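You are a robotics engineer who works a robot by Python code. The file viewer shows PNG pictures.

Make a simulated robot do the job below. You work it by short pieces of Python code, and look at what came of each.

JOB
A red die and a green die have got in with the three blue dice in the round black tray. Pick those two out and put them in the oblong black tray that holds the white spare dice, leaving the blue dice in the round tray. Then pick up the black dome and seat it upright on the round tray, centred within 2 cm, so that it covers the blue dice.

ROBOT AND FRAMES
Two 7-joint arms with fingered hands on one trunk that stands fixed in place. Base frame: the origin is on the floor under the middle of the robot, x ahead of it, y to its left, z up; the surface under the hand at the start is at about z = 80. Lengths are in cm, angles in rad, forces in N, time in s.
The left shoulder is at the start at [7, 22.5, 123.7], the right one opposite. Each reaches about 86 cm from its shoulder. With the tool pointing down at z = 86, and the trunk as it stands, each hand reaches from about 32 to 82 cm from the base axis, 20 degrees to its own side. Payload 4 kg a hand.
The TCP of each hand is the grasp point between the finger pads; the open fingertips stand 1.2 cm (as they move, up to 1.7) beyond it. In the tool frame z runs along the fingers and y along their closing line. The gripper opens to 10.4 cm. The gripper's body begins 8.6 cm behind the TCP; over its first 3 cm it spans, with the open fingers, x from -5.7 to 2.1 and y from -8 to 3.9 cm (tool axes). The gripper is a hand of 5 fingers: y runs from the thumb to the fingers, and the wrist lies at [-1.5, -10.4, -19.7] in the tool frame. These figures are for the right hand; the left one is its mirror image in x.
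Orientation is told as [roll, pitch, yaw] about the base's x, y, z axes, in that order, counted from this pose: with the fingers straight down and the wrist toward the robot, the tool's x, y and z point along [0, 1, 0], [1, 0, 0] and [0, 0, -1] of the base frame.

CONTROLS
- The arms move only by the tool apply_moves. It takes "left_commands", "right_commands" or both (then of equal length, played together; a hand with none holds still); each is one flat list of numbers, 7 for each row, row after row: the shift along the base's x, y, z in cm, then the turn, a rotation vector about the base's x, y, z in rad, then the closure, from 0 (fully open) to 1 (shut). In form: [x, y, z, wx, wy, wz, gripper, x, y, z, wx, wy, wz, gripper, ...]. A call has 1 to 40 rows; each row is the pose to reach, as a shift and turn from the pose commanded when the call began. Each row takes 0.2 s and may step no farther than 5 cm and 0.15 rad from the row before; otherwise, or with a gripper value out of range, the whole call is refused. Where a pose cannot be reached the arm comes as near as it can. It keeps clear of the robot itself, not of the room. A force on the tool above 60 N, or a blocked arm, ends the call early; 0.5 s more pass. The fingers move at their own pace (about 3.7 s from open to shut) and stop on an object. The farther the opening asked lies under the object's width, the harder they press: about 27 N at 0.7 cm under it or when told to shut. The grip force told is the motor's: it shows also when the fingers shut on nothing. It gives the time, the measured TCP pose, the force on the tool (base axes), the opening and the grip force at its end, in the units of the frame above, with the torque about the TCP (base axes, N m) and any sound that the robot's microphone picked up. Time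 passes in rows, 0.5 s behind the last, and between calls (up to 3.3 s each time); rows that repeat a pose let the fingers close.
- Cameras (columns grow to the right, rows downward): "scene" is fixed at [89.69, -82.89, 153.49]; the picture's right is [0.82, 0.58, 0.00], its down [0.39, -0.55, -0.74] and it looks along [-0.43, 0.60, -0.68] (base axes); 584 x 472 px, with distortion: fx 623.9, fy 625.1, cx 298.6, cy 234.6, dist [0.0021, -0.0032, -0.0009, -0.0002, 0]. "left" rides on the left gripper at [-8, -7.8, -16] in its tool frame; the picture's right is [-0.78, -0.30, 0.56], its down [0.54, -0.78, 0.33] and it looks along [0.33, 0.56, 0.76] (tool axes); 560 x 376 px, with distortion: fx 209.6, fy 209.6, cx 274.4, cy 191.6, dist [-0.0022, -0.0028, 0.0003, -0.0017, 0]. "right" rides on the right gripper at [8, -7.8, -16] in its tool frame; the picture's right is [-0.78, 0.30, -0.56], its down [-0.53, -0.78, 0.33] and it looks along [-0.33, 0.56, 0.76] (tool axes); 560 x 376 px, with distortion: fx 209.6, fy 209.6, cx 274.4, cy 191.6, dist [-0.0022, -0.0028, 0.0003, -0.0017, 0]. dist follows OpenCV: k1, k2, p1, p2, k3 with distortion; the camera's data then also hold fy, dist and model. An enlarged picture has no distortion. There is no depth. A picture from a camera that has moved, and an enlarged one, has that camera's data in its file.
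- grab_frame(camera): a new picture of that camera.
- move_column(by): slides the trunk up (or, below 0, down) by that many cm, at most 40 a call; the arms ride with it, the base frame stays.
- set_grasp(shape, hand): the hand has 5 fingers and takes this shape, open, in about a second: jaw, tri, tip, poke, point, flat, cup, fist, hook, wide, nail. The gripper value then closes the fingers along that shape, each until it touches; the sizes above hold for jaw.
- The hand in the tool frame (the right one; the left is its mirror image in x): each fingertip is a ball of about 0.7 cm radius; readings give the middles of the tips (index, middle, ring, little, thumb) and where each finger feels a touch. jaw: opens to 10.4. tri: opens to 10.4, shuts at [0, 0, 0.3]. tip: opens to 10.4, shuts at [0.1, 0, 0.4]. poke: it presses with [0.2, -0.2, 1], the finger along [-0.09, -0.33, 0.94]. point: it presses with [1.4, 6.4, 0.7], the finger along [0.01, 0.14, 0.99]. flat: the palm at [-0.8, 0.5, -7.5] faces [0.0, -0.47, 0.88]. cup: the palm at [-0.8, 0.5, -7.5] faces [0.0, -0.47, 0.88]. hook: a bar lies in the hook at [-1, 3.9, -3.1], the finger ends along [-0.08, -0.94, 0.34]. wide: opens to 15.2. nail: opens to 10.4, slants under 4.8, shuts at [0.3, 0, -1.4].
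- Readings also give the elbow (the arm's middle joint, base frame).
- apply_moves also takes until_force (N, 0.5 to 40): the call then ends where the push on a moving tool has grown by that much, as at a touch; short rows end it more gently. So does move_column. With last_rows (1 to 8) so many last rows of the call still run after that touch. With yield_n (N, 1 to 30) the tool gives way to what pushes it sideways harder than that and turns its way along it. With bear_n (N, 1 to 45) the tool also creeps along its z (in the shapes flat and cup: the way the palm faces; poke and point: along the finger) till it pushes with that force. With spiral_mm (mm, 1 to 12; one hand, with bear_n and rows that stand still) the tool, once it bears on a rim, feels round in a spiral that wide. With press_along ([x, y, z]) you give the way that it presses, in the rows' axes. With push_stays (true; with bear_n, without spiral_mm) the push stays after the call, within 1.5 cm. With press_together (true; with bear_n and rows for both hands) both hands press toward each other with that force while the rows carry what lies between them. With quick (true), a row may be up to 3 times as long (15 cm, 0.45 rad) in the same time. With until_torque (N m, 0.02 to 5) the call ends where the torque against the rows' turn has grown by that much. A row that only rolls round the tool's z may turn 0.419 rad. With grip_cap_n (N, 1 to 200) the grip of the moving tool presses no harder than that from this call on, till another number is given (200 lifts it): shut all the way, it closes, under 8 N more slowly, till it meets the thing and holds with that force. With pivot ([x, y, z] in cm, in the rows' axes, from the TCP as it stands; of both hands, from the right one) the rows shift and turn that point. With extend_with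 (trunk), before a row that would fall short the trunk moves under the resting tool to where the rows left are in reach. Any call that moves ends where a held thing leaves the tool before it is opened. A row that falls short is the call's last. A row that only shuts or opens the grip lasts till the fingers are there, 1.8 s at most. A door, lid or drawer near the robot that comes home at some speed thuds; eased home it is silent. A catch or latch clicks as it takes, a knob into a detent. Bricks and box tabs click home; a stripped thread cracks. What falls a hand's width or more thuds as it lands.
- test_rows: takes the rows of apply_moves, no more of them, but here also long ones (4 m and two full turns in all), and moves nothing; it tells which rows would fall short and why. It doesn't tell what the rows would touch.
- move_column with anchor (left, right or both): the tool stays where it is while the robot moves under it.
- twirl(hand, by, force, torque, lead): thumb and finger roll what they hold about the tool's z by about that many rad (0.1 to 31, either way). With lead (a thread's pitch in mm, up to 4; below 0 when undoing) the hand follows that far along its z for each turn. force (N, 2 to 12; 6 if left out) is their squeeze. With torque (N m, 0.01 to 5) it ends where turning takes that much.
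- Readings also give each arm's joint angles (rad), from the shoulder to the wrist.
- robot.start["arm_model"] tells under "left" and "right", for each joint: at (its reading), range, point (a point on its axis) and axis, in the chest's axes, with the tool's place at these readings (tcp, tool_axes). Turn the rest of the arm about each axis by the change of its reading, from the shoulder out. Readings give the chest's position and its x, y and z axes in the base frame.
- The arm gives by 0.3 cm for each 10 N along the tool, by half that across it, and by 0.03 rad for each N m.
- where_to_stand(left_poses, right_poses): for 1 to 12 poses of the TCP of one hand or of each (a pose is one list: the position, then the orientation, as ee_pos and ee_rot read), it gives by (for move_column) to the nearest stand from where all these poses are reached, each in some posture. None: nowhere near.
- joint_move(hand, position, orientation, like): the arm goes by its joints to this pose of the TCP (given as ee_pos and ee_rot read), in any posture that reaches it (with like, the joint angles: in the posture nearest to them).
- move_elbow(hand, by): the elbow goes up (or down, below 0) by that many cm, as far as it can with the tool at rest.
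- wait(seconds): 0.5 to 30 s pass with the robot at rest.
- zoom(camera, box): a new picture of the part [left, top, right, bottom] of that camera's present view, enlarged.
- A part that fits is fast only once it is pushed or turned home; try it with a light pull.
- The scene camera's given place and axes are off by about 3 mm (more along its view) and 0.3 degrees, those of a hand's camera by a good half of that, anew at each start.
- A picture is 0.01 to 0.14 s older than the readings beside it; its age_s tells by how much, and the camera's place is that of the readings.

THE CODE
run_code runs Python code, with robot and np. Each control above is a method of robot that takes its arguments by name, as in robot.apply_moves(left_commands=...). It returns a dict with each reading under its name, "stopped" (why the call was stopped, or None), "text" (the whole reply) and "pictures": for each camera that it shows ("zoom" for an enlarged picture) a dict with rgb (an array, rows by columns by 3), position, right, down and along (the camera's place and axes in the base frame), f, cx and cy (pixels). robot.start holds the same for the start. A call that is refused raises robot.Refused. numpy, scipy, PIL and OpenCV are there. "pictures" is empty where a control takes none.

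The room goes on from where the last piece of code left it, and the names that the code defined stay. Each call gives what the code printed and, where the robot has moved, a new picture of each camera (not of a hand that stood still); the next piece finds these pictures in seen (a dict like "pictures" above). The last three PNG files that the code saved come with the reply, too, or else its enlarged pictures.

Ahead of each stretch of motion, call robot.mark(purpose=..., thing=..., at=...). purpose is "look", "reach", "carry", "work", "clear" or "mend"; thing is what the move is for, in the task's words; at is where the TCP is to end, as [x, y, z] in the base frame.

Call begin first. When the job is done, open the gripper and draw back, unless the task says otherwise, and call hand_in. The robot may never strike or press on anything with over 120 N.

Request:
begin()

```text
The code runs in /workdir/runs/start0.
t: 0.0
left_ee_pos: [43.61, -6.99, 108.57]
left_ee_rot: [-0.002, 0.0, 0.002]
left_contact_force: [0.0, -0.4, -0.8]
left_torque: [0.0, -0.06, -0.02]
left_grip_width: 10.37
left_grip_force: 0.0
left_shape: jaw
left_fingertips: [[-0.64, 5.72, 0.32], [1.22, 5.86, 0.41], [2.8, 5.96, -0.03], [4.31, 5.67, -1.89], [0.03, -5.94, 0.19]]
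left_joint angles: [1.655, 0.131, -1.494, 1.979, 1.051, -1.778, 1.773]
left_elbow: [39.92, 24.95, 126.5]
right_ee_pos: [34.44, -37.41, 112.75]
right_ee_rot: [0.002, 0.0, 0.001]
right_contact_force: [0.8, 0.1, 0.2]
right_torque: [-0.02, -0.04, 0.0]
right_grip_width: 10.39
right_grip_force: 0.1
right_shape: jaw
right_fingertips: [[0.59, 5.78, 0.23], [-1.09, 5.85, 0.38], [-2.84, 5.94, 0.0], [-4.31, 5.66, -1.96], [0.0, -5.89, 0.25]]
right_joint angles: [0.988, 2.053, -0.759, 2.463, 1.592, -0.991, 0.625]
right_elbow: [-3.85, -52.44, 132.92]
trunk travel left (down, up): [-73.2, 20.8]
chest position: [-0.03, 0.03, 123.79]
chest axes: [[1.0, 0.0, -0.0001], [0.0, 1.0, 0.0002], [0.0001, -0.0002, 1.0]]
at 0 s; pictures: scene, right, left
```

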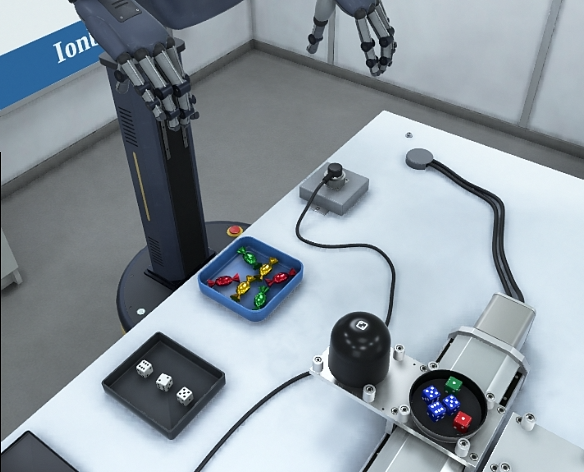

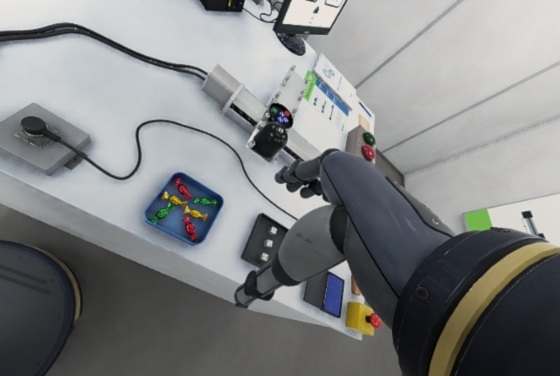

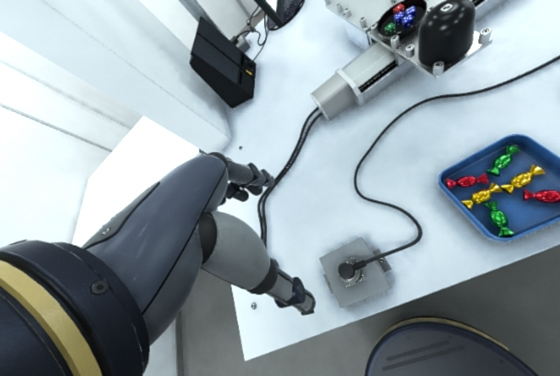

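```python
import numpy as np, cv2
from PIL import Image
print(robot.start.keys())
for k,v in robot.start['pictures'].items():
    print(k,{a:(b if a!='rgb' else b.shape) for a,b in v.items()})
print(robot.start['arm_model'])
z1=robot.zoom(camera='scene',box=[390,350,510,460])
z2=robot.zoom(camera='scene',box=[300,290,510,470])
z3=robot.zoom(camera='scene',box=[85,320,245,450])
print({a:(b if a!='rgb' else b.shape) for a,b in z1['pictures']['zoom'].items()})
```

```text
dict_keys(['stopped', 'text', 't', 'left_ee_pos', 'left_ee_rot', 'left_contact_force', 'left_torque', 'left_grip_width', 'left_grip_force', 'left_shape', 'left_fingertips', 'left_joint angles', 'left_elbow', 'right_ee_pos', 'right_ee_rot', 'right_contact_force', 'right_torque', 'right_grip_width', 'right_grip_force', 'right_shape', 'right_fingertips', 'right_joint angles', 'right_elbow', 'trunk travel left (down, up)', 'chest position', 'chest axes', 'pictures', 'arm_model'])
scene {'position': array([ 89.69, -82.89, 153.49]), 'right': array([0.8162, 0.5777, 0.    ]), 'down': array([ 0.3906, -0.5518, -0.7369]), 'along': array([-0.4257,  0.6014, -0.676 ]), 'f': 623.9, 'cx': 298.6, 'cy': 234.6, 'fy': 625.1, 'dist': array([ 0.0021, -0.0032, -0.0009, -0.0002,  0.    ]), 'model': 'radial', 'age_s': 0.033, 'rgb': (472, 584, 3)}
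right {'position': array([ 26.74, -29.4 , 128.83]), 'right': array([ 0.2955, -0.7766,  0.5564]), 'down': array([-0.7762, -0.5348, -0.3342]), 'along': array([ 0.557 , -0.333 , -0.7608]), 'f': 209.6, 'cx': 274.4, 'cy': 191.6, 'fy': 209.6, 'dist': array([-0.0022, -0.0028,  0.0003, -0.0017,  0.    ]), 'model': 'radial', 'age_s': 0.047, 'rgb': (376, 560, 3)}
left {'position': array([ 36.04, -14.91, 124.6 ]), 'right': array([-0.2955, -0.7779, -0.5545]), 'down': array([-0.7787,  0.5324, -0.3319]), 'along': array([ 0.5534,  0.3337, -0.7631]), 'f': 209.6, 'cx': 274.4, 'cy': 191.6, 'fy': 209.6, 'dist': array([-0.0022, -0.0028,  0.0003, -0.0017,  0.    ]), 'model': 'radial', 'age_s': 0.049, 'rgb': (376, 560, 3)}
{'left': {'at': [1.65405, 0.13107, -1.494, 1.97868, 1.05034, -1.77797, 1.77256], 'range': [[-1.15192, 2.96706], [-0.40143, 2.56563], [-2.56563, 2.56563], [0.03491, 2.51327], [-2.86234, 2.86234], [-2.00713, 2.00713], [-3.00197, 3.00197]], 'point': [[6.98, 15.52, 0.0], [6.98, 22.52, 0.0], [16.76, 23.82, 0.82], [39.83, 24.86, 2.9], [38.98, 14.8, 3.59], [33.11, -5.42, 4.6], [36.42, -5.42, 0.2]], 'axis': [[0.0, -1.0, 0.0002], [-0.0833, 0.0002, 0.9965], [-0.988, -0.1307, -0.0825], [0.093, -0.0763, -0.9927], [0.2786, 0.9592, -0.0476], [-0.783, 0.1982, -0.5895], [-0.6015, -0.0001, 0.7989]], 'slides': [False, False, False, False, False, False, False], 'tcp': [43.55, -6.93, -15.13], 'tool_axes': [[-0.0018, 1.0, -0.0012], [1.0, 0.0018, -0.0004], [-0.0004, -0.0012, -1.0]]}, 'right': {'at': [0.98768, 2.05251, -0.75835, 2.46214, 1.59122, -0.99135, 0.62413], 'range': [[-1.15192, 2.96706], [-0.40143, 2.56563], [-2.56563, 2.56563], [0.03491, 2.51327], [-2.86234, 2.86234], [-2.00713, 2.00713], [-3.00197, 3.00197]], 'point': [[6.98, -15.48, 0.01], [6.98, -22.48, 0.01], [3.15, -31.25, 2.54], [-3.97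, -52.36, 8.98], [5.61, -49.11, 9.43], [23.99, -38.8, 8.83], [27.3, -38.8, 4.44]], 'axis': [[0.0, -1.0, 0.0002], [-0.5505, -0.0002, -0.8349], [-0.3868, -0.8861, 0.2552], [-0.1585, 0.3365, 0.9282], [0.8717, 0.4892, -0.0285], [0.4668, -0.8113, 0.3519], [0.602, 0.0, -0.7985]], 'slides': [False, False, False, False, False, False, False], 'tcp': [34.43, -37.3, -10.89], 'tool_axes': [[-0.0002, 1.0, -0.0001], [1.0, 0.0002, 0.0002], [0.0002, -0.0001, -1.0]]}}
{'position': array([ 89.69, -82.89, 153.49]), 'right': array([0.8162, 0.5777, 0.    ]), 'down': array([ 0.3906, -0.5518, -0.7369]), 'along': array([-0.4257,  0.6014, -0.676 ]), 'f': 2693.9, 'cx': -362.2, 'cy': -497.6, 'age_s': 0.033, 'rgb': (475, 584, 3)}
at 0 s; pictures: 002_zoom.png, 003_zoom.png, 004_zoom.png
```

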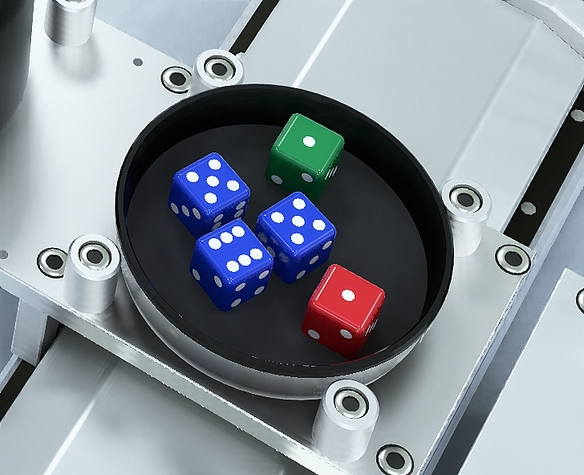

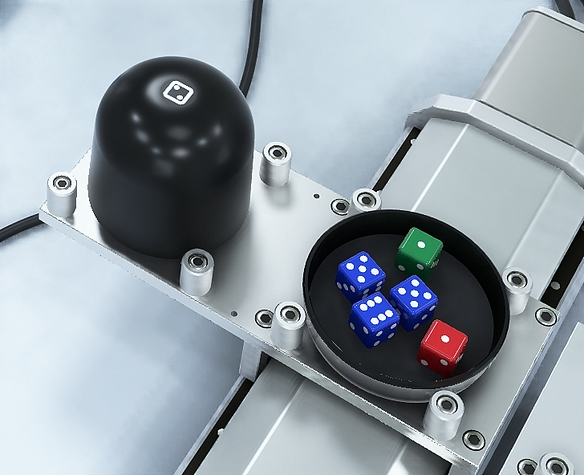

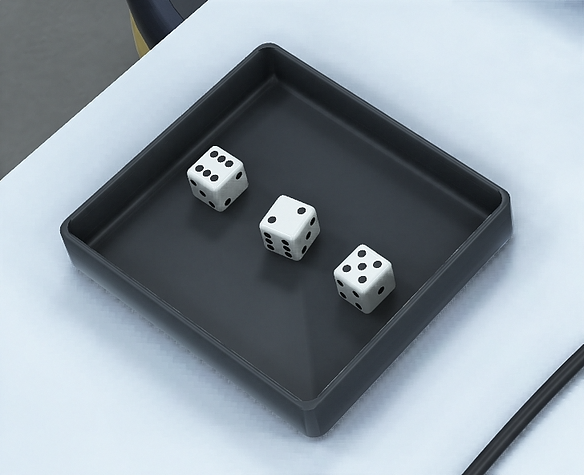

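```python
Z1=z1['pictures']['zoom'];Z2=z2['pictures']['zoom'];Z3=z3['pictures']['zoom']
L1=robot.zoom(camera='left',box=[365,0,495,90])['pictures']['zoom']
R1=robot.zoom(camera='right',box=[230,90,320,170])['pictures']['zoom']
R2=robot.zoom(camera='right',box=[225,200,315,280])['pictures']['zoom']
for v in (L1,R1,R2): print({a:(b if a!='rgb' else b.shape) for a,b in v.items()})
```

```text
{'position': array([ 36.04, -14.91, 124.6 ]), 'right': array([-0.2955, -0.7779, -0.5545]), 'down': array([-0.7787,  0.5324, -0.3319]), 'along': array([ 0.5534,  0.3337, -0.7631]), 'f': 839.3, 'cx': -354.7, 'cy': 783.7, 'age_s': 0.049, 'rgb': (375, 560, 3)}
{'position': array([ 26.74, -29.4 , 128.83]), 'right': array([ 0.2955, -0.7766,  0.5564]), 'down': array([-0.7762, -0.5348, -0.3342]), 'along': array([ 0.557 , -0.333 , -0.7608]), 'f': 980.8, 'cx': 276.6, 'cy': 476.2, 'age_s': 0.047, 'rgb': (375, 560, 3)}
{'position': array([ 26.74, -29.4 , 128.83]), 'right': array([ 0.2955, -0.7766,  0.5564]), 'down': array([-0.7762, -0.5348, -0.3342]), 'along': array([ 0.557 , -0.333 , -0.7608]), 'f': 982.9, 'cx': 300.1, 'cy': -39.3, 'age_s': 0.047, 'rgb': (375, 560, 3)}
at 0 s; pictures: 005_zoom.png, 006_zoom.png, 007_zoom.png
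```

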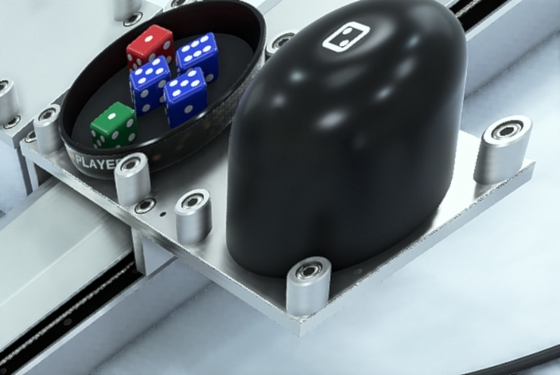

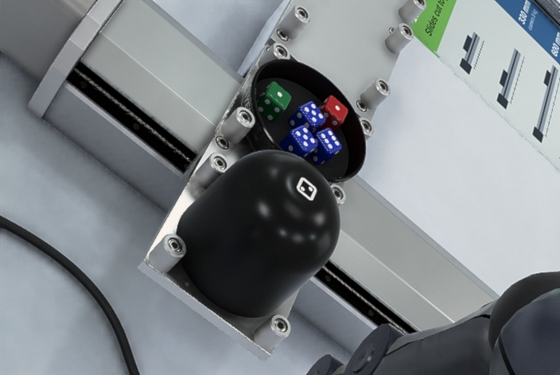

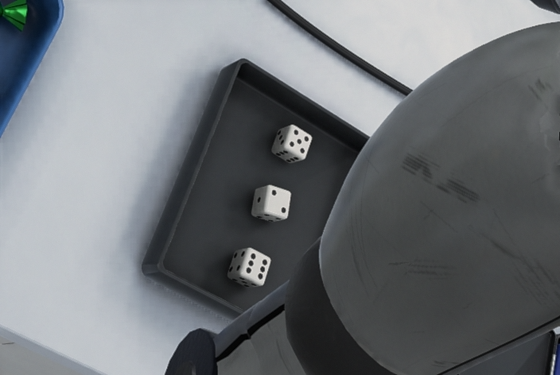

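```python
np.set_printoptions(precision=2,suppress=True)
def ray(c,u,v):
    d=c['along']+c['right']*(u-c['cx'])/c['f']+c['down']*(v-c['cy'])/c.get('fy',c['f'])
    return np.array(c['position'],float),d/np.linalg.norm(d)
def tri(*obs):
    A=np.zeros((3,3));b=np.zeros(3);rs=[]
    for c,u,v in obs:
        p,d=ray(c,u,v);M=np.eye(3)-np.outer(d,d);A+=M;b+=M@p;rs.append((p,M))
    x=np.linalg.solve(A,b)
    return x,[round(float(np.linalg.norm(M@(x-p))),2) for p,M in rs]
def onz(c,u,v,z):
    p,d=ray(c,u,v);return p+d*(z-p[2])/d[2]
def proj(c,X):
    r=np.array(X,float)-c['position'];z=r@c['along']
    return np.stack([c['cx']+c['f']*(r@c['right'])/z,c['cy']+c.get('fy',c['f'])*(r@c['down'])/z],-1)
print('red',tri((Z1,348,295),(L1,149,38),(R1,336,107)))
print('green',tri((Z1,308,142),(L1,113,115),(R1,279,94)))
print('blue5a',tri((Z1,212,181),(L1,186,83),(R1,304,138)))
print('blue5b',tri((Z1,298,221),(L1,150,71),(R1,313,113)))
print('blue6',tri((Z1,235,249),(L1,197,48),(R1,329,142)))
print('dome top',tri((Z2,178,92),(L1,346,37),(R1,307,188)))
print('post a',tri((Z2,62,183),(L1,507,130),(R1,280,326)))
print('post b',tri((Z2,276,152),(L1,194,200),(R1,218,163)))
print('post c',tri((Z2,366,199),(L1,132,165),(R1,243,117)))
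print('post d',tri((Z2,517,279),(L1,47,114),(R1,281,51)))
print('post e',tri((Z2,446,403),(R1,366,128)))
print('post f',tri((Z2,290,313),(R1,337,194)))
print('plate corner',tri((Z2,39,208),(L1,534,160),(R1,271,353)))
print('white5',tri((Z3,362,266),(R2,293,140)))
print('white2',tri((Z3,287,214),(R2,277,201)))
print('white6',tri((Z3,215,165),(R2,255,266)))
print('tray corner',tri((Z3,508,195),(R2,243,59)))
print('tray corner',tri((Z3,268,44),(R2,157,270)))
```

```text
red (array([ 82.7 , -41.02,  89.93]), [0.27, 0.37, 0.11])
green (array([ 79.8 , -37.27,  89.93]), [0.28, 0.37, 0.09])
blue5a (array([ 78.16, -39.95,  89.89]), [0.33, 0.38, 0.05])
blue5b (array([ 80.64, -39.75,  89.91]), [0.31, 0.37, 0.07])
blue6 (array([ 79.62, -41.52,  89.87]), [0.34, 0.31, 0.02])
dome top (array([ 68.12, -39.84,  95.1 ]), [0.3, 0.36, 0.08])
post a (array([ 64.38, -43.52,  89.45]), [0.33, 0.35, 0.02])
post b (array([ 71.8 , -36.11,  89.46]), [0.31, 0.38, 0.08])
post c (array([ 76.52, -36.08,  89.4 ]), [0.34, 0.4, 0.07])
post d (array([ 84.04, -36.13,  89.47]), [0.29, 0.35, 0.07])
post e (array([ 84.07, -43.51,  89.52]), [0.18, 0.18])
post f (array([ 76.67, -43.46,  89.53]), [0.15, 0.15])
plate corner (array([ 63.68, -44.28,  87.82]), [0.26, 0.36, 0.11])
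white5 (array([ 50.19, -53.45,  82.02]), [0.04, 0.04])
white2 (array([ 46.44, -53.56,  82.24]), [0.13, 0.13])
white6 (array([ 42.66, -53.55,  82.23]), [0.15, 0.15])
tray corner (array([ 52.73, -48.39,  82.55]), [0.17, 0.17])
tray corner (array([ 40.15, -48.31,  82.27]), [0.23, 0.23])
at 0 s; pictures: none, as the robot has not moved
```

```python
Z4=robot.zoom(camera='scene',box=[400,360,497,450])['pictures']['zoom']
Z5=robot.zoom(camera='scene',box=[308,302,410,405])['pictures']['zoom']
def save(c,name,s=2):
    im=Image.fromarray(c['rgb']);im=im.resize((im.width*s,im.height*s),Image.LANCZOS);im.save(name)
save(Z4,'z4.png');save(Z5,'z5.png')
```

```text
at 0 s; pictures: z4.png, z5.png
```

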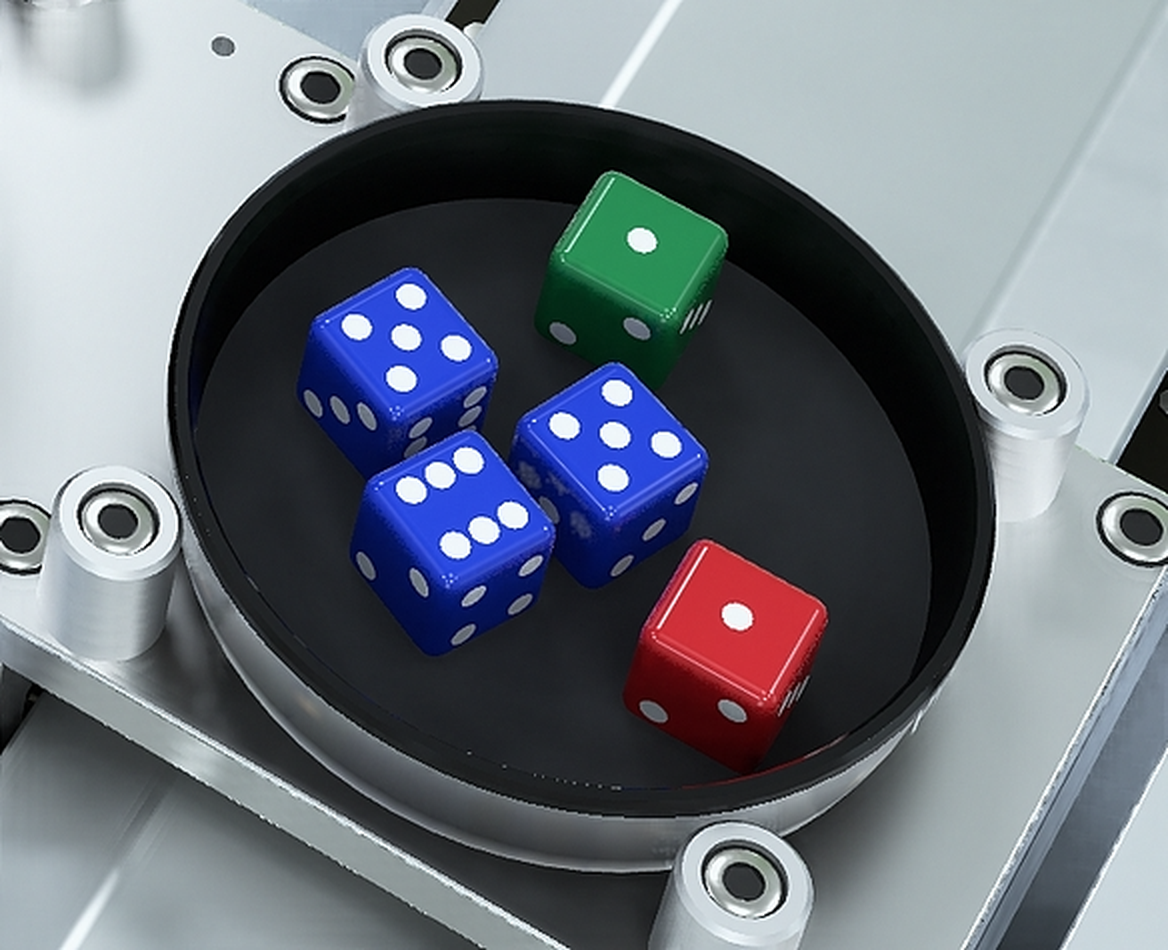

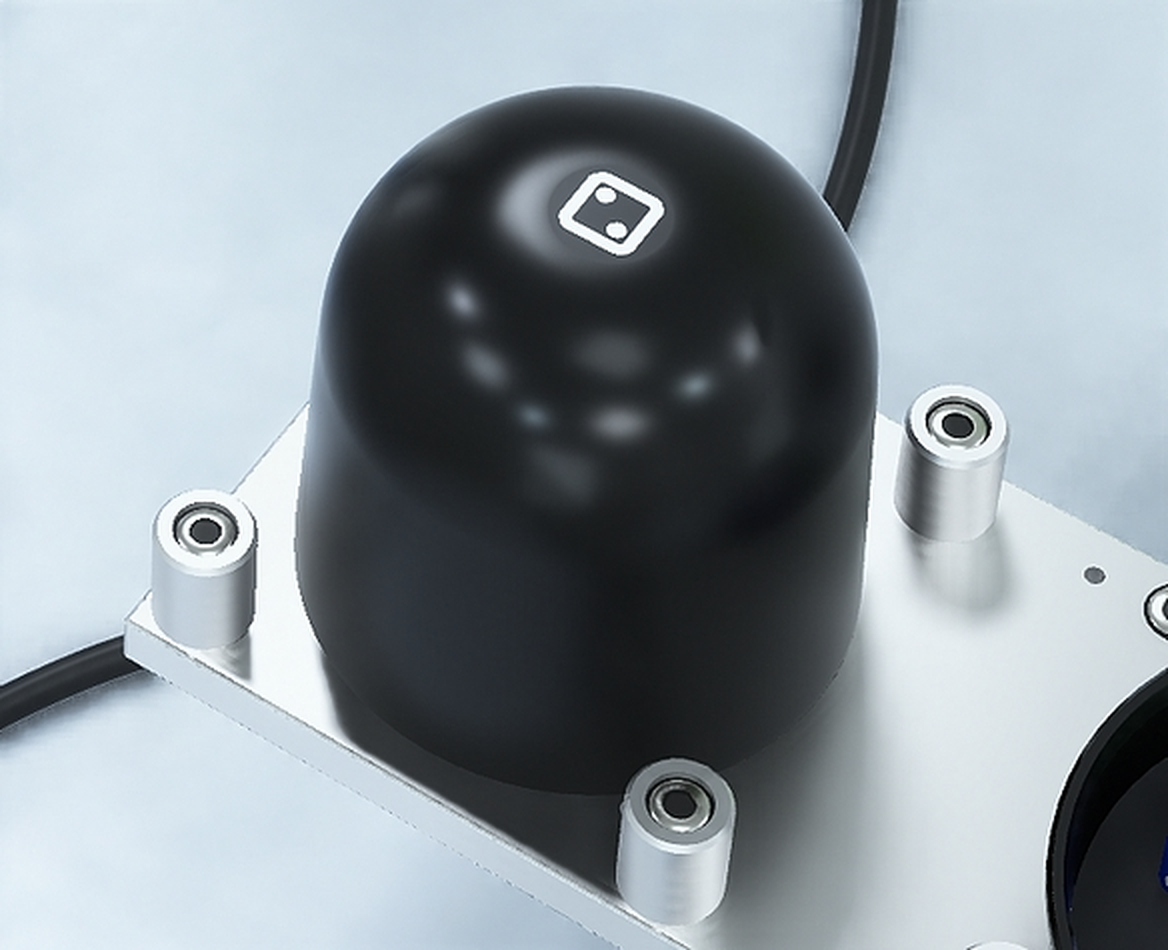

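```python
from scipy.optimize import least_squares
from scipy.spatial.transform import Rotation as Rot
obs={'red':[(Z1,348,295),(L1,149,38),(R1,336,107)],
'green':[(Z1,308,142),(L1,113,115),(R1,279,94)],
'b5a':[(Z1,212,181),(L1,186,83),(R1,304,138)],
'b5b':[(Z1,298,221),(L1,150,71),(R1,313,113)],
'b6':[(Z1,235,249),(L1,197,48),(R1,329,142)],
'dome':[(Z2,178,92),(L1,346,37),(R1,307,188)],
'pa':[(Z2,62,183),(L1,507,130),(R1,280,326)],
'pb':[(Z2,276,152),(L1,194,200),(R1,218,163)],
'pc':[(Z2,366,199),(L1,132,165),(R1,243,117)],
'pd':[(Z2,517,279),(L1,47,114),(R1,281,51)],
'pe':[(Z2,446,403),(R1,366,128)],
'pf':[(Z2,290,313),(R1,337,194)],
'pg':[(L1,310,270),(R1,174,246)],
'corner':[(Z2,39,208),(L1,534,160),(R1,271,353)],
'w5':[(Z3,362,266),(R2,296,140)],'w2':[(Z3,287,214),(R2,278,201)],'w6':[(Z3,215,165),(R2,256,266)]}
cams0={'s':Z1['position'],'l':L1['position'],'r':R1['position']}
def cid(c):
    return int(np.argmin([np.linalg.norm(c['position']-p) for p in cams0.values()]))
def adj(c,d):
    R=Rot.from_rotvec(d[3:]).as_matrix();o=dict(c)
    o['position']=c['position']+d[:3]
    for k in('right','down','along'):o[k]=R@c[k]
    return o
names=list(obs);X0=np.array([tri(*obs[n])[0] for n in names])
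def res(p):
    D=p[:18].reshape(3,6);X=p[18:].reshape(-1,3);r=[]
    for n,x in zip(names,X):
        for c,u,v in obs[n]:
            r+=list((proj(adj(c,D[cid(c)]),x)-[u,v])/1.0)
    for i,s in enumerate((1,.6,.6)):
        r+=list(D[i,:3]/(.25*s))+list(D[i,3:]/(.004*s))
    return np.array(r)
s=least_squares(res,np.r_[np.zeros(18),X0.ravel()])
D=s.x[:18].reshape(3,6);P=dict(zip(names,s.x[18:].reshape(-1,3)))
print(np.round(D,4).tolist(),s.cost)
for n in names:print(n,P[n])
A4=adj(Z4,D[0]);A5=adj(Z5,D[0]);A3=adj(Z3,D[0]);AL=adj(L1,D[1]);AR=adj(R1,D[2])
zt=np.mean([P[n][2] for n in('red','green','b5a','b5b','b6')])
for n,pts in {'red':[(698,534),(834,604),(778,712),(638,636)],'green':[(608,166),(733,233),(672,322),(547,254)],'b5b':[(613,358),(712,446),(612,520),(513,422)],'b5a':[(413,262),(503,358),(396,416),(308,318)],'b6':[(472,427),(560,522),(445,588),(362,484)]}.items():
    Q=np.array([onz(A4,u/2,v/2,zt-.05) for u,v in pts]);E=np.roll(Q,-1,0)-Q
    print(n,Q.mean(0),np.linalg.norm(E,axis=1),np.degrees(np.arctan2(E[:,1],E[:,0])))
def circ(Q):
    A=np.c_[2*Q[:,:2],np.ones(len(Q))];b=(Q[:,:2]**2).sum(1);c=np.linalg.lstsq(A,b,rcond=None)[0];r=np.sqrt(c[2]+c[0]**2+c[1]**2);return c[:2],round(r,2),np.round(np.std(np.linalg.norm(Q[:,:2]-c[:2],axis=1)),3)
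rim=[(168,390),(250,195),(520,99),(750,158),(930,315),(997,530),(930,700),(650,817),(400,745),(230,590)]
rimL=[(58,125),(100,42),(160,12),(267,30),(235,85),(110,152)]
rimR=[(252,85),(283,59),(325,76),(355,118),(366,155)]
for z in (89.2,89.5,89.8,90.1):
    print(z,circ(np.array([onz(A4,u/2,v/2,z) for u,v in rim])),circ(np.array([onz(AL,u,v,z) for u,v in rimL])),circ(np.array([onz(AR,u,v,z) for u,v in rimR])))
fl=[(198,420),(250,300),(350,232),(500,198),(750,280),(860,390),(930,560),(905,690)]
for z in (88.0,88.2,88.4): print('floor',z,circ(np.array([onz(A4,u/2,v/2,z) for u,v in fl])))
db=[(297,560),(325,660),(400,735),(500,780),(590,795),(780,738),(840,670)]
for z in (87.6,87.8,88.0): print('dome base',z,circ(np.array([onz(A5,u/2,v/2,z) for u,v in db])))
for u,v in [(268,40),(513,194),(312,412),(58,228)]:print('oblong',onz(A3,u,v,82.4))
```

```text
[[-0.1606, -0.1117, -0.1065, -0.0012, 0.0024, 0.0007], [0.1205, 0.1082, 0.0739, 0.0006, -0.0014, 0.0007], [-0.0627, -0.068, -0.0356, -0.0013, 0.0006, 0.0007]] 13.223567786264033
red [ 82.56 -41.07  89.95]
green [ 79.67 -37.32  89.95]
b5a [ 78.05 -39.99  89.93]
b5b [ 80.52 -39.79  89.94]
b6 [ 79.5  -41.55  89.92]
dome [ 68.03 -39.88  95.11]
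pa [ 64.31 -43.6   89.48]
pb [ 71.69 -36.18  89.5 ]
pc [ 76.4  -36.14  89.45]
pd [ 83.89 -36.15  89.49]
pe [ 83.8  -43.64  89.52]
pf [ 76.41 -43.6   89.53]
pg [ 64.29 -36.21  89.46]
corner [ 63.61 -44.35  87.83]
w5 [ 50.03 -53.73  82.23]
w2 [ 46.27 -53.76  82.35]
w6 [ 42.5  -53.75  82.34]
red [ 82.58 -41.11  89.89] [1.56 1.55 1.61 1.52] [   2.02  -88.39 -179.06   89.96]
green [ 79.67 -37.3   89.89] [1.55 1.48 1.53 1.48] [ -0.46 -92.51 179.58  87.95]
b5b [ 80.5  -39.78  89.89] [1.43 1.57 1.51 1.5 ] [ -16.37 -108.62  160.68   68.45]
b5a [ 78.06 -39.97  89.89] [1.49 1.5  1.49 1.49] [ -22.03 -115.14  157.31   64.91]
b6 [ 79.5  -41.54  89.89] [1.42 1.6  1.46 1.51] [ -21.99 -114.42  154.03   63.71]
89.2 (array([ 80.12, -39.58]), np.float64(4.56), np.float64(0.014)) (array([ 81.11, -40.28]), np.float64(4.7), np.float64(0.183)) (array([ 80.89, -40.01]), np.float64(4.54), np.float64(0.123))
89.5 (array([ 80.16, -39.78]), np.float64(4.54), np.float64(0.014)) (array([ 80.73, -40.06]), np.float64(4.66), np.float64(0.181)) (array([ 80.48, -39.93]), np.float64(4.5), np.float64(0.122))
89.8 (array([ 80.21, -39.98]), np.float64(4.52), np.float64(0.013)) (array([ 80.35, -39.85]), np.float64(4.62), np.float64(0.18)) (array([ 80.07, -39.85]), np.float64(4.47), np.float64(0.121))
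90.1 (array([ 80.25, -40.19]), np.float64(4.5), np.float64(0.013)) (array([ 79.97, -39.63]), np.float64(4.58), np.float64(0.178)) (array([ 79.66, -39.77]), np.float64(4.43), np.float64(0.12))
floor 88.0 (array([ 80.12, -39.72]), np.float64(4.09), np.float64(0.033))
floor 88.2 (array([ 80.15, -39.86]), np.float64(4.08), np.float64(0.033))
floor 88.4 (array([ 80.18, -39.99]), np.float64(4.07), np.float64(0.033))
dome base 87.6 (array([ 68.01, -39.77]), np.float64(3.92), np.float64(0.027))
dome base 87.8 (array([ 68.08, -39.9 ]), np.float64(3.91), np.float64(0.027))
dome base 88.0 (array([ 68.14, -40.03]), np.float64(3.9), np.float64(0.027))
oblong [ 39.94 -48.33  82.4 ]
oblong [ 52.55 -48.3   82.4 ]
oblong [ 52.7 -59.1  82.4]
oblong [ 39.87 -59.07  82.4 ]
at 0 s; pictures: none, as the robot has not moved
```

```python
R0=np.array([[0,1,0],[1,0,0],[0,0,-1.]]).T
def Rtool(rpy): return Rot.from_euler('xyz',rpy).as_matrix()@R0
def rpy_of(R): return Rot.from_matrix(R@R0.T).as_euler('xyz')
def ori(yaw,t,p):
    # yaw of closing line; t: lean about closing line (wrist to index side); p: closing line raised at finger side
    return (Rot.from_euler('z',yaw,degrees=True)*Rot.from_euler('y',-p,degrees=True)*Rot.from_euler('x',-t,degrees=True)).as_matrix()@R0
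M=robot.start['arm_model']['right']
def fk(q):
    T=np.eye(4);pts=[]
    for i in range(7):
        a=np.array(M['axis'][i]);a/=np.linalg.norm(a);p=np.array(M['point'][i])
        pts.append(T[:3,:3]@p+T[:3,3])
        Rr=Rot.from_rotvec(a*(q[i]-M['at'][i])).as_matrix();Ti=np.eye(4);Ti[:3,:3]=Rr;Ti[:3,3]=p-Rr@p;T=T@Ti
    return T[:3,:3]@np.array(M['tcp'])+T[:3,3],T[:3,:3]@np.array(M['tool_axes']).T,np.array(pts)
for e in (0.035,0.2,0.3,0.4,0.5,0.6,0.8):
    q=list(M['at']);q[3]=e;pts=fk(q)[2];print(e,np.linalg.norm(pts[5]-pts[1]).round(2))
W=np.array([-1.5,-10.4,-19.7]);CAM=np.array([8,-7.8,-16.])
def chk(pos,o):
    R=ori(*o);w=np.array(pos)+R@W;c=np.array(pos)+R@CAM
    r=robot.where_to_stand(right_poses=[list(pos)+list(rpy_of(R))])
    print(pos,o,'wrist',w,'d',np.linalg.norm(w[:2]-[7,-22.5]).round(1),'cam',c,'|',r['text'][:150].replace('\n',' '))
for o in [(0,0,5),(5,0,10),(10,10,10),(10,15,12),(10,0,15)]: chk([79.67,-37.3,89.7],o)
for o in [(65,45,0),(65,50,0),(60,45,0),(55,42,0),(55,42,10),(65,48,-10),(-90,-38,0),(-100,-45,0),(-110,-50,0)]: chk([82.57,-41.1,89.7],o)
```

```text
0.035 64.07
0.2 64.09
0.3 63.89
0.4 63.53
0.5 63.01
0.6 62.34
0.8 60.52
[79.67, -37.3, 89.7] (0, 0, 5) wrist [ 67.59 -38.8  108.42] d 62.7 cam [ 70.51 -29.3  104.96] | by: None
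[79.67, -37.3, 89.7] (5, 0, 10) wrist [ 66.19 -39.99 107.29] d 61.7 cam [ 68.55 -30.24 104.1 ] | by: None
[79.67, -37.3, 89.7] (10, 10, 10) wrist [ 65.88 -37.76 107.26] d 60.8 cam [ 67.8  -28.57 102.5 ] | by: -20.0
[79.67, -37.3, 89.7] (10, 15, 12) wrist [ 65.04 -36.17 106.53] d 59.6 cam [ 67.35 -27.42 101.17] | by: -10.0
[79.67, -37.3, 89.7] (10, 0, 15) wrist [ 65.02 -41.41 106.04] d 61.0 cam [ 66.78 -31.45 103.14] | by: None
[82.57, -41.1, 89.7] (65, 45, 0) wrist [ 66.51 -45.09 104.69] d 63.7 cam [ 63.89 -41.    95.36] | by: None
[82.57, -41.1, 89.7] (65, 50, 0) wrist [ 65.37 -44.56 103.51] d 62.4 cam [ 63.5  -40.82  93.86] | by: None
[82.57, -41.1, 89.7] (60, 45, 0) wrist [ 66.22 -43.67 104.69] d 62.9 cam [ 63.97 -39.37  95.36] | by: None
[82.57, -41.1, 89.7] (55, 42, 0) wrist [ 66.72 -42.7  105.34] d 63.0 cam [ 64.46 -37.94  96.24] | by: None
[82.57, -41.1, 89.7] (55, 42, 10) wrist [ 65.25 -44.79 103.3 ] d 62.4 cam [ 63.87 -38.77  94.78] | by: None
[82.57, -41.1, 89.7] (65, 48, -10) wrist [ 66.93 -42.37 105.59] d 63.1 cam [ 64.05 -40.03  95.74] | by: None
[82.57, -41.1, 89.7] (-90, -38, 0) wrist [ 69.26 -30.7  104.3 ] d 62.8 cam [ 79.02 -33.3  107.23] | by: None
[82.57, -41.1, 89.7] (-100, -45, 0) wrist [ 69.61 -28.25 102.57] d 62.9 cam [ 78.35 -32.44 106.67] | by: None
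[82.57, -41.1, 89.7] (-110, -50, 0) wrist [ 71.04 -25.84 101.21] d 64.1 cam [ 78.55 -31.34 106.11] | by: None
at 0 s; pictures: scene
```

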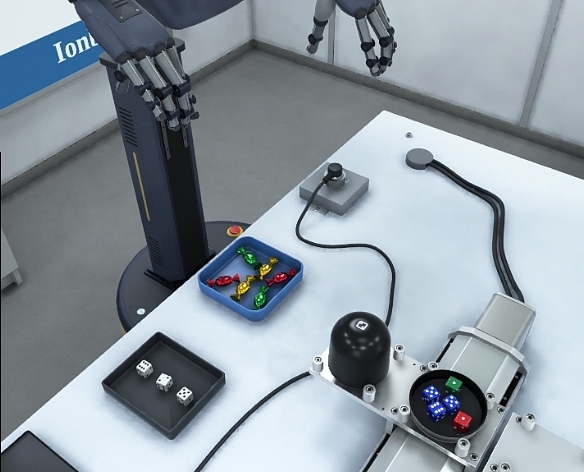

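```python
p0=np.array(robot.start['right_ee_pos']);Rs=Rtool(robot.start['right_ee_rot'])
def trow(pos,o,dz=None):
    R=ori(*o);w=np.array(pos)+R@W
    if dz is None: dz=123.7-w[2]
    d=np.array(pos)+[0,0,dz]-p0
    rv=Rot.from_matrix(R@Rs.T).as_rotvec()
    r=robot.test_rows(right_commands=list(d)+list(rv)+[0])
    print(pos,o,'dz',round(dz,1),'d',np.linalg.norm(w+[0,0,dz]-[7,-22.5,123.7]).round(1),'|',r['text'].replace('\n',' '))
    return r
for o in [(0,0,0),(0,0,5),(5,0,10),(10,10,10),(10,0,15)]: r=trow([79.67,-37.3,89.7],o)
for o in [(65,45,0),(65,50,0),(60,45,0),(-90,-38,0),(-100,-45,0),(-90,-45,0)]: r=trow([82.57,-41.1,89.7],o)
print(r.keys())
```

```text
[79.67, -37.3, 89.7] (0, 0, 0) dz 14.3 d 64.4 | every row is in reach right fingertips at the last pose, as now bent (base frame): [[85.5, -36.6, 103.8], [85.6, -38.3, 103.7], [85.6, -40.0, 104.1], [85.4, -41.5, 106.0], [73.8, -37.2, 103.9]]
[79.67, -37.3, 89.7] (0, 0, 5) dz 15.3 d 62.7 | every row is in reach right fingertips at the last pose, as now bent (base frame): [[85.5, -36.6, 105.3], [85.6, -38.3, 105.2], [85.6, -40.0, 105.6], [85.2, -41.5, 107.5], [73.8, -37.2, 104.3]]
[79.67, -37.3, 89.7] (5, 0, 10) dz 16.4 d 61.7 | every row is in reach right fingertips at the last pose, as now bent (base frame): [[85.4, -36.1, 106.9], [85.6, -37.8, 106.8], [85.7, -39.5, 107.2], [85.3, -41.0, 109.1], [73.9, -37.7, 105.0]]
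[79.67, -37.3, 89.7] (10, 10, 10) dz 16.4 d 60.8 | every row is in reach right fingertips at the last pose, as now bent (base frame): [[85.3, -35.7, 106.8], [85.6, -37.3, 107.1], [85.8, -38.9, 107.7], [85.4, -40.2, 109.8], [74.0, -38.2, 105.0]]
[79.67, -37.3, 89.7] (10, 0, 15) dz 17.7 d 61.0 | every row is in reach right fingertips at the last pose, as now bent (base frame): [[85.2, -35.6, 108.7], [85.6, -37.3, 108.6], [85.8, -39.0, 109.0], [85.4, -40.6, 110.8], [74.1, -38.2, 105.7]]
[82.57, -41.1, 89.7] (65, 45, 0) dz 19.0 d 63.7 | every row is in reach right fingertips at the last pose, as now bent (base frame): [[84.8, -35.7, 108.2], [86.0, -36.1, 109.3], [86.9, -36.5, 110.8], [86.5, -36.6, 113.2], [80.2, -46.4, 108.6]]
[82.57, -41.1, 89.7] (65, 50, 0) dz 20.2 d 62.4 | every row is in reach right fingertips at the last pose, as now bent (base frame): [[84.9, -35.7, 109.3], [86.0, -36.1, 110.6], [86.7, -36.4, 112.1], [86.2, -36.4, 114.5], [80.2, -46.4, 109.8]]
[82.57, -41.1, 89.7] (60, 45, 0) dz 19.0 d 62.9 | every row is in reach right fingertips at the last pose, as now bent (base frame): [[85.3, -35.9, 108.2], [86.4, -36.4, 109.3], [87.2, -36.9, 110.8], [86.9, -36.9, 113.2], [79.7, -46.2, 108.6]]
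[82.57, -41.1, 89.7] (-90, -38, 0) dz 19.4 d 62.8 | every row is in reach right fingertips at the last pose, as now bent (base frame): [[83.2, -46.8, 109.3], [82.0, -46.9, 108.2], [80.4, -46.9, 107.5], [78.0, -46.7, 108.0], [82.7, -35.1, 109.0]]
[82.57, -41.1, 89.7] (-100, -45, 0) dz 21.1 d 62.9 | every row is in reach right fingertips at the last pose, as now bent (base frame): [[82.2, -46.8, 111.1], [81.1, -46.7, 109.8], [79.6, -46.5, 108.9], [77.3, -45.9, 109.2], [83.7, -35.2, 110.8]]
[82.57, -41.1, 89.7] (-90, -45, 0) dz 21.1 d 61.1 | every row is in reach right fingertips at the last pose, as now bent (base frame): [[83.2, -46.8, 111.1], [82.1, -46.9, 109.8], [80.6, -46.9, 108.9], [78.2, -46.7, 109.2], [82.7, -35.1, 110.8]]
dict_keys(['stopped', 'text', 'every row is in reach', 'right fingertips at the last pose, as now bent (base frame)', 'pictures'])
at 0 s; pictures: scene
```

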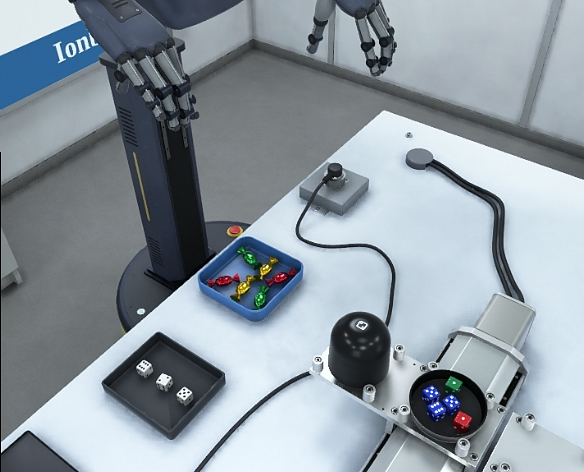

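```python
for o in [(65,42,0),(65,40,0),(65,35,0),(65,20,0),(-90,-30,0),(-90,-20,0)]: r=trow([82.57,-41.1,89.7],o)
H1=robot.zoom(camera='scene',box=[70,0,230,140])['pictures']['zoom']
H2=robot.zoom(camera='scene',box=[295,0,405,90])['pictures']['zoom']
H3=robot.zoom(camera='right',box=[200,130,440,330])['pictures']['zoom']
```

```text
[82.57, -41.1, 89.7] (65, 42, 0) dz 18.4 d 64.5 | every row is in reach right fingertips at the last pose, as now bent (base frame): [[84.8, -35.7, 107.5], [86.1, -36.1, 108.6], [87.0, -36.5, 110.0], [86.7, -36.7, 112.4], [80.2, -46.4, 108.0]]
[82.57, -41.1, 89.7] (65, 40, 0) dz 17.9 d 65.0 | right hand would fall short: row 1 (row 1: the arm is stretched; short by 0.8 cm and 0.017 rad; no clear posture reaches the last pose from here; it does with the tool turned by [-0.227, -0.471, 0.0] rad about the base axes; with extend_with the robot looks for a place from which the rows are in reach) right fingertips at the last pose, as now bent (base frame): [[84.8, -35.6, 107.1], [86.1, -36.1, 108.1], [87.0, -36.6, 109.5], [86.9, -36.7, 111.9], [80.2, -46.4, 107.6]]
[82.57, -41.1, 89.7] (65, 35, 0) dz 17.0 d 66.4 | right hand would fall short: row 1 (row 1: the arm is stretched; short by 2.3 cm and 0.052 rad; no clear posture reaches the last pose from here; with extend_with the robot looks for a place from which the rows are in reach) right fingertips at the last pose, as now bent (base frame): [[84.7, -35.6, 106.2], [86.1, -36.1, 107.1], [87.1, -36.6, 108.4], [87.2, -36.9, 110.8], [80.2, -46.4, 106.6]]
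[82.57, -41.1, 89.7] (65, 20, 0) dz 15.0 d 71.2 | right hand would fall short: row 1 (row 1: the arm is stretched; short by 6.8 cm and 0.175 rad; no clear posture reaches the last pose from here; with extend_with the robot looks for a place from which the rows are in reach) right fingertips at the last pose, as now bent (base frame): [[84.6, -35.6, 104.3], [86.1, -36.2, 104.8], [87.5, -36.8, 105.7], [88.1, -37.3, 108.0], [80.1, -46.4, 104.6]]
[82.57, -41.1, 89.7] (-90, -30, 0) dz 17.7 d 64.9 | right hand would fall short: row 1 (row 1: the arm is stretched; short by 0.7 cm and 0.017 rad; no clear posture reaches the last pose from here; it does with the tool turned by [0.0, -0.524, 0.0] rad about the base axes; with extend_with the robot looks for a place from which the rows are in reach) right fingertips at the last pose, as now bent (base frame): [[83.2, -46.8, 107.5], [81.8, -46.9, 106.6], [80.1, -46.9, 106.1], [77.9, -46.7, 107.0], [82.7, -35.1, 107.3]]
[82.57, -41.1, 89.7] (-90, -20, 0) dz 16.0 d 67.9 | right hand would fall short: row 1 (row 1: the arm is stretched; short by 3.1 cm and 0.105 rad; no clear posture reaches the last pose from here; with extend_with the robot looks for a place from which the rows are in reach) right fingertips at the last pose, as now bent (base frame): [[83.2, -46.8, 105.7], [81.7, -46.9, 105.0], [79.9, -46.9, 104.8], [77.9, -46.7, 106.1], [82.7, -35.1, 105.6]]
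at 0 s; pictures: scene, 043_zoom.png, 044_zoom.png, 045_zoom.png
```

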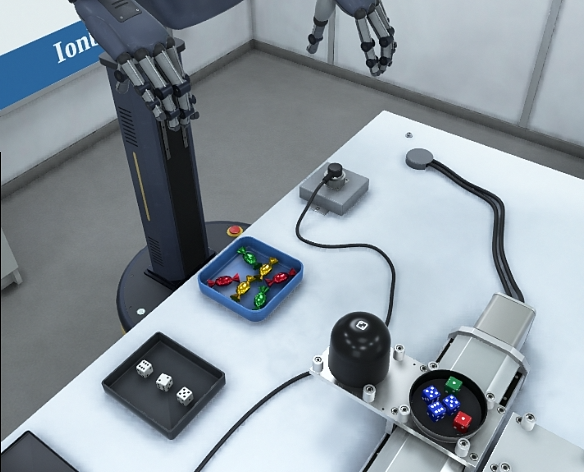

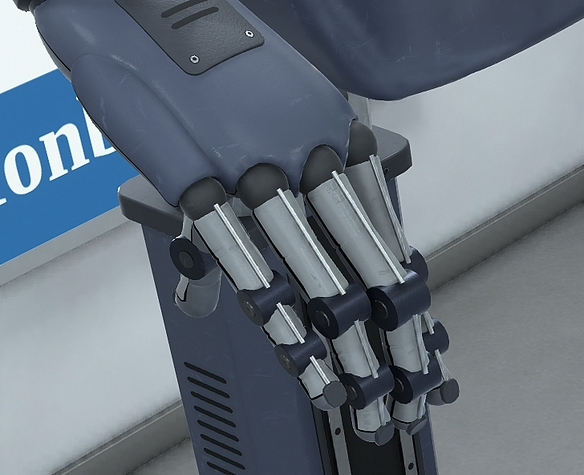

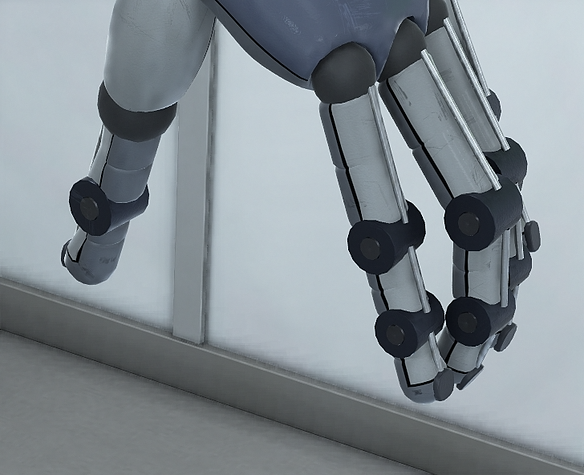

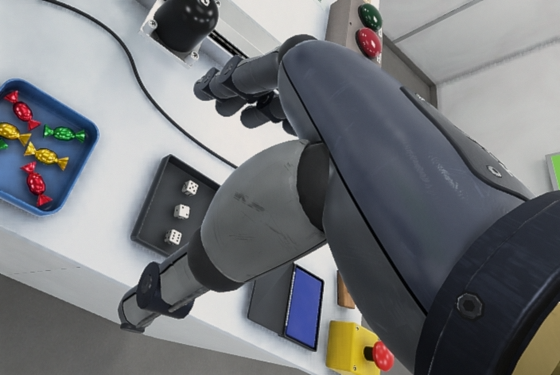

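```python
S=robot.start['pictures']
print('plug',tri((S['scene'],334,168),(S['left'],347,270),(S['right'],33,125)))
robot.mark(purpose='reach',thing='green die',at=[79.7,-37.3,89.8])
r=robot.set_grasp(shape='tip',hand='right');print(r['text'])
H1=robot.zoom(camera='scene',box=[70,0,230,140])['pictures']['zoom']
H3=robot.zoom(camera='right',box=[200,130,440,330])['pictures']['zoom']
```

```text
plug (array([42.03, -5.24, 86.15]), [0.45, 0.4, 0.06])
t: 0.9
left_ee_pos: [43.6, -6.98, 108.57]
left_ee_rot: [-0.002, 0.0, 0.002]
left_contact_force: [-0.4, -0.3, -0.4]
left_torque: [0.0, -0.02, 0.01]
left_grip_width: 10.37
left_grip_force: 0.1
left_shape: jaw
left_fingertips: [[-0.64, 5.72, 0.32], [1.22, 5.86, 0.41], [2.8, 5.96, -0.03], [4.31, 5.67, -1.89], [0.03, -5.94, 0.19]]
left_joint angles: [1.655, 0.131, -1.494, 1.979, 1.051, -1.778, 1.773]
left_elbow: [39.92, 24.95, 126.5]
right_ee_pos: [34.43, -37.41, 112.76]
right_ee_rot: [0.002, 0.0, 0.001]
right_contact_force: [0.1, -0.7, -0.9]
right_torque: [-0.02, 0.01, 0.01]
right_grip_width: 10.31
right_grip_force: 0.0
right_shape: tip
right_fingertips: [[0.05, 5.83, 0.3], [-0.9, -0.39, -4.19], [-2.49, -0.69, -5.03], [-3.81, -0.94, -5.46], [0.0, -5.89, 0.25]]
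right_joint angles: [0.988, 2.053, -0.757, 2.463, 1.592, -0.991, 0.625]
right_elbow: [-4.25, -52.45, 132.76]
trunk travel left (down, up): [-73.2, 20.8]
chest position: [-0.04, 0.03, 123.79]
chest axes: [[1.0, 0.0, -0.0001], [0.0, 1.0, 0.0002], [0.0001, -0.0002, 1.0]]
at 1 s; pictures: scene, 048_zoom.png, 049_zoom.png
```

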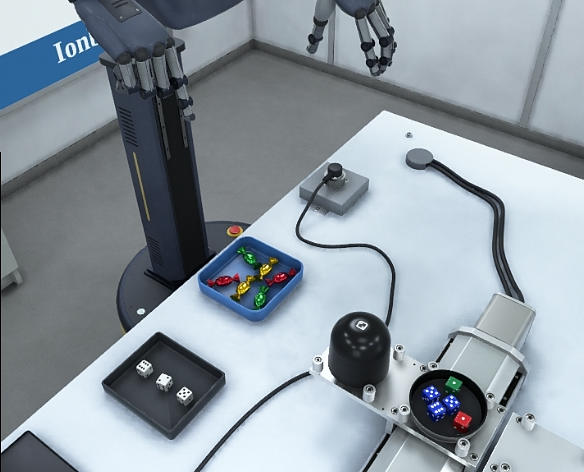

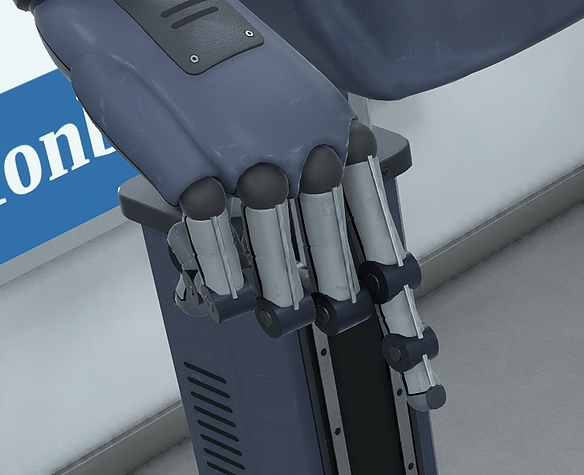

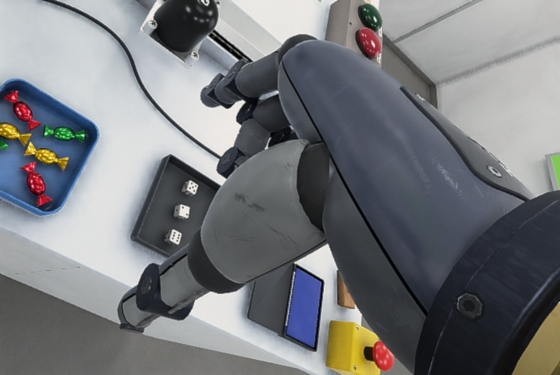

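```python
last=r
def pose():
    return np.array(last['right_ee_pos'],float),Rtool(last['right_ee_rot'])
def show(r):
    for k in ('stopped','t','right_ee_pos','right_ee_rot','right_contact_force','right_torque','right_grip_width','right_grip_force','right_fingertips','right_joint angles','right_elbow','chest position','left_ee_pos'):
        print(k,r.get(k))
    for k in r:
        if k not in robot.start: print('*',k,r[k])
def smooth(s): return s*s*(3-2*s)
def rows_to(pos,R,g,n=None,g0=None,v=3.2,w=0.095):
    p,Rc=pose();d=np.array(pos,float)-p
    rv=np.zeros(3) if R is None else Rot.from_matrix(R@Rc.T).as_rotvec()
    if n is None: n=int(max(3,np.ceil(np.linalg.norm(d)/v),np.ceil(np.linalg.norm(rv)/w)))
    out=[]
    for i in range(1,n+1):
        s=smooth(i/n);out.append(list(d*s)+list(rv*s)+[g if g0 is None else g0+(g-g0)*i/n])
    return np.array(out)
def flat(rows): return [float(x) for x in np.array(rows).ravel()]
def test(rows):
    print(robot.test_rows(right_commands=flat(rows))['text'])
def go(rows,**kw):
    global last
    last=robot.apply_moves(right_commands=flat(rows),**kw);show(last);return last
Rg=ori(8,10,3)
for z in (95.5,89.8):
    w=np.array([79.67,-37.3,z])+Rg@W;print(w,np.linalg.norm(w-[7,-22.5,105.7]))
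rows=rows_to([79.3,-36.8,112.3],Rg,0.77,n=16);test(rows)
```

```text
[ 68.1  -36.96 114.59] 63.41086442368587
[ 68.1  -36.96 108.89] 62.865589487317635
every row is in reach
right fingertips at the last pose, as now bent (base frame): [[85.1, -35.9, 112.4], [78.7, -36.9, 116.6], [78.5, -38.4, 117.7], [78.4, -39.4, 118.4], [73.5, -37.6, 111.9]]
at 1 s; pictures: scene
```

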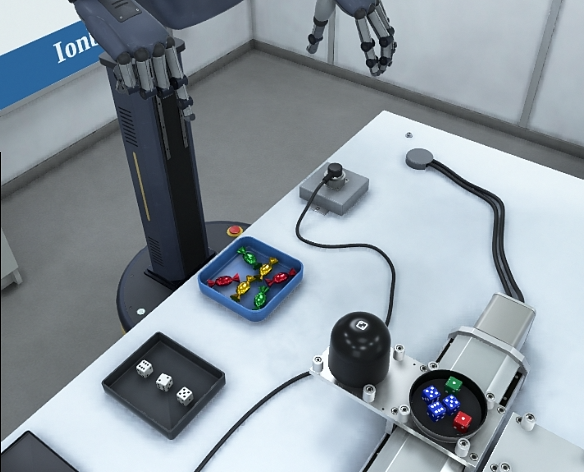

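```python
rows=rows_to([79.5,-37.1,112.3],Rg,0.77,n=16)
r=go(rows)
if r['stopped'] is None and abs(r['right_ee_pos'][2]-112.3)<0.8:
    last=robot.move_column(by=-18,anchor='left');show(last)
```

```text
stopped None
t 4.5
right_ee_pos [79.35, -37.13, 112.27]
right_ee_rot [-0.172, -0.049, 0.135]
right_contact_force [0.3, 0.2, -0.4]
right_torque [-0.02, -0.02, 0.01]
right_grip_width 2.23
right_grip_force 0.2
right_fingertips [[0.02, 1.9, 0.38], [-0.86, -0.45, -4.76], [-2.49, -0.77, -5.42], [-3.59, -0.87, -6.2], [0.06, -2.01, 0.21]]
right_joint angles [1.511, 0.408, -0.771, 0.52, 0.81, -1.162, -0.215]
right_elbow [38.0, -34.37, 123.27]
chest position [0.05, -0.02, 123.81]
left_ee_pos [43.62, -7.0, 108.56]
* right joints allow a turn about the tool's z of [1.047, -0.175]
stopped None
t 7.7
right_ee_pos [79.39, -37.15, 94.33]
right_ee_rot [-0.174, -0.052, 0.135]
right_contact_force [-0.5, 0.5, -0.4]
right_torque [-0.05, -0.01, 0.0]
right_grip_width 2.23
right_grip_force 0.0
right_fingertips [[0.02, 1.9, 0.38], [-0.86, -0.45, -4.76], [-2.49, -0.77, -5.42], [-3.59, -0.87, -6.2], [0.06, -2.01, 0.21]]
right_joint angles [1.513, 0.417, -0.805, 0.527, 0.836, -1.154, -0.206]
right_elbow [37.7, -34.67, 105.55]
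chest position [0.09, 0.08, 105.99]
left_ee_pos [43.59, -7.06, 108.74]
at 8 s; pictures: scene, right
```

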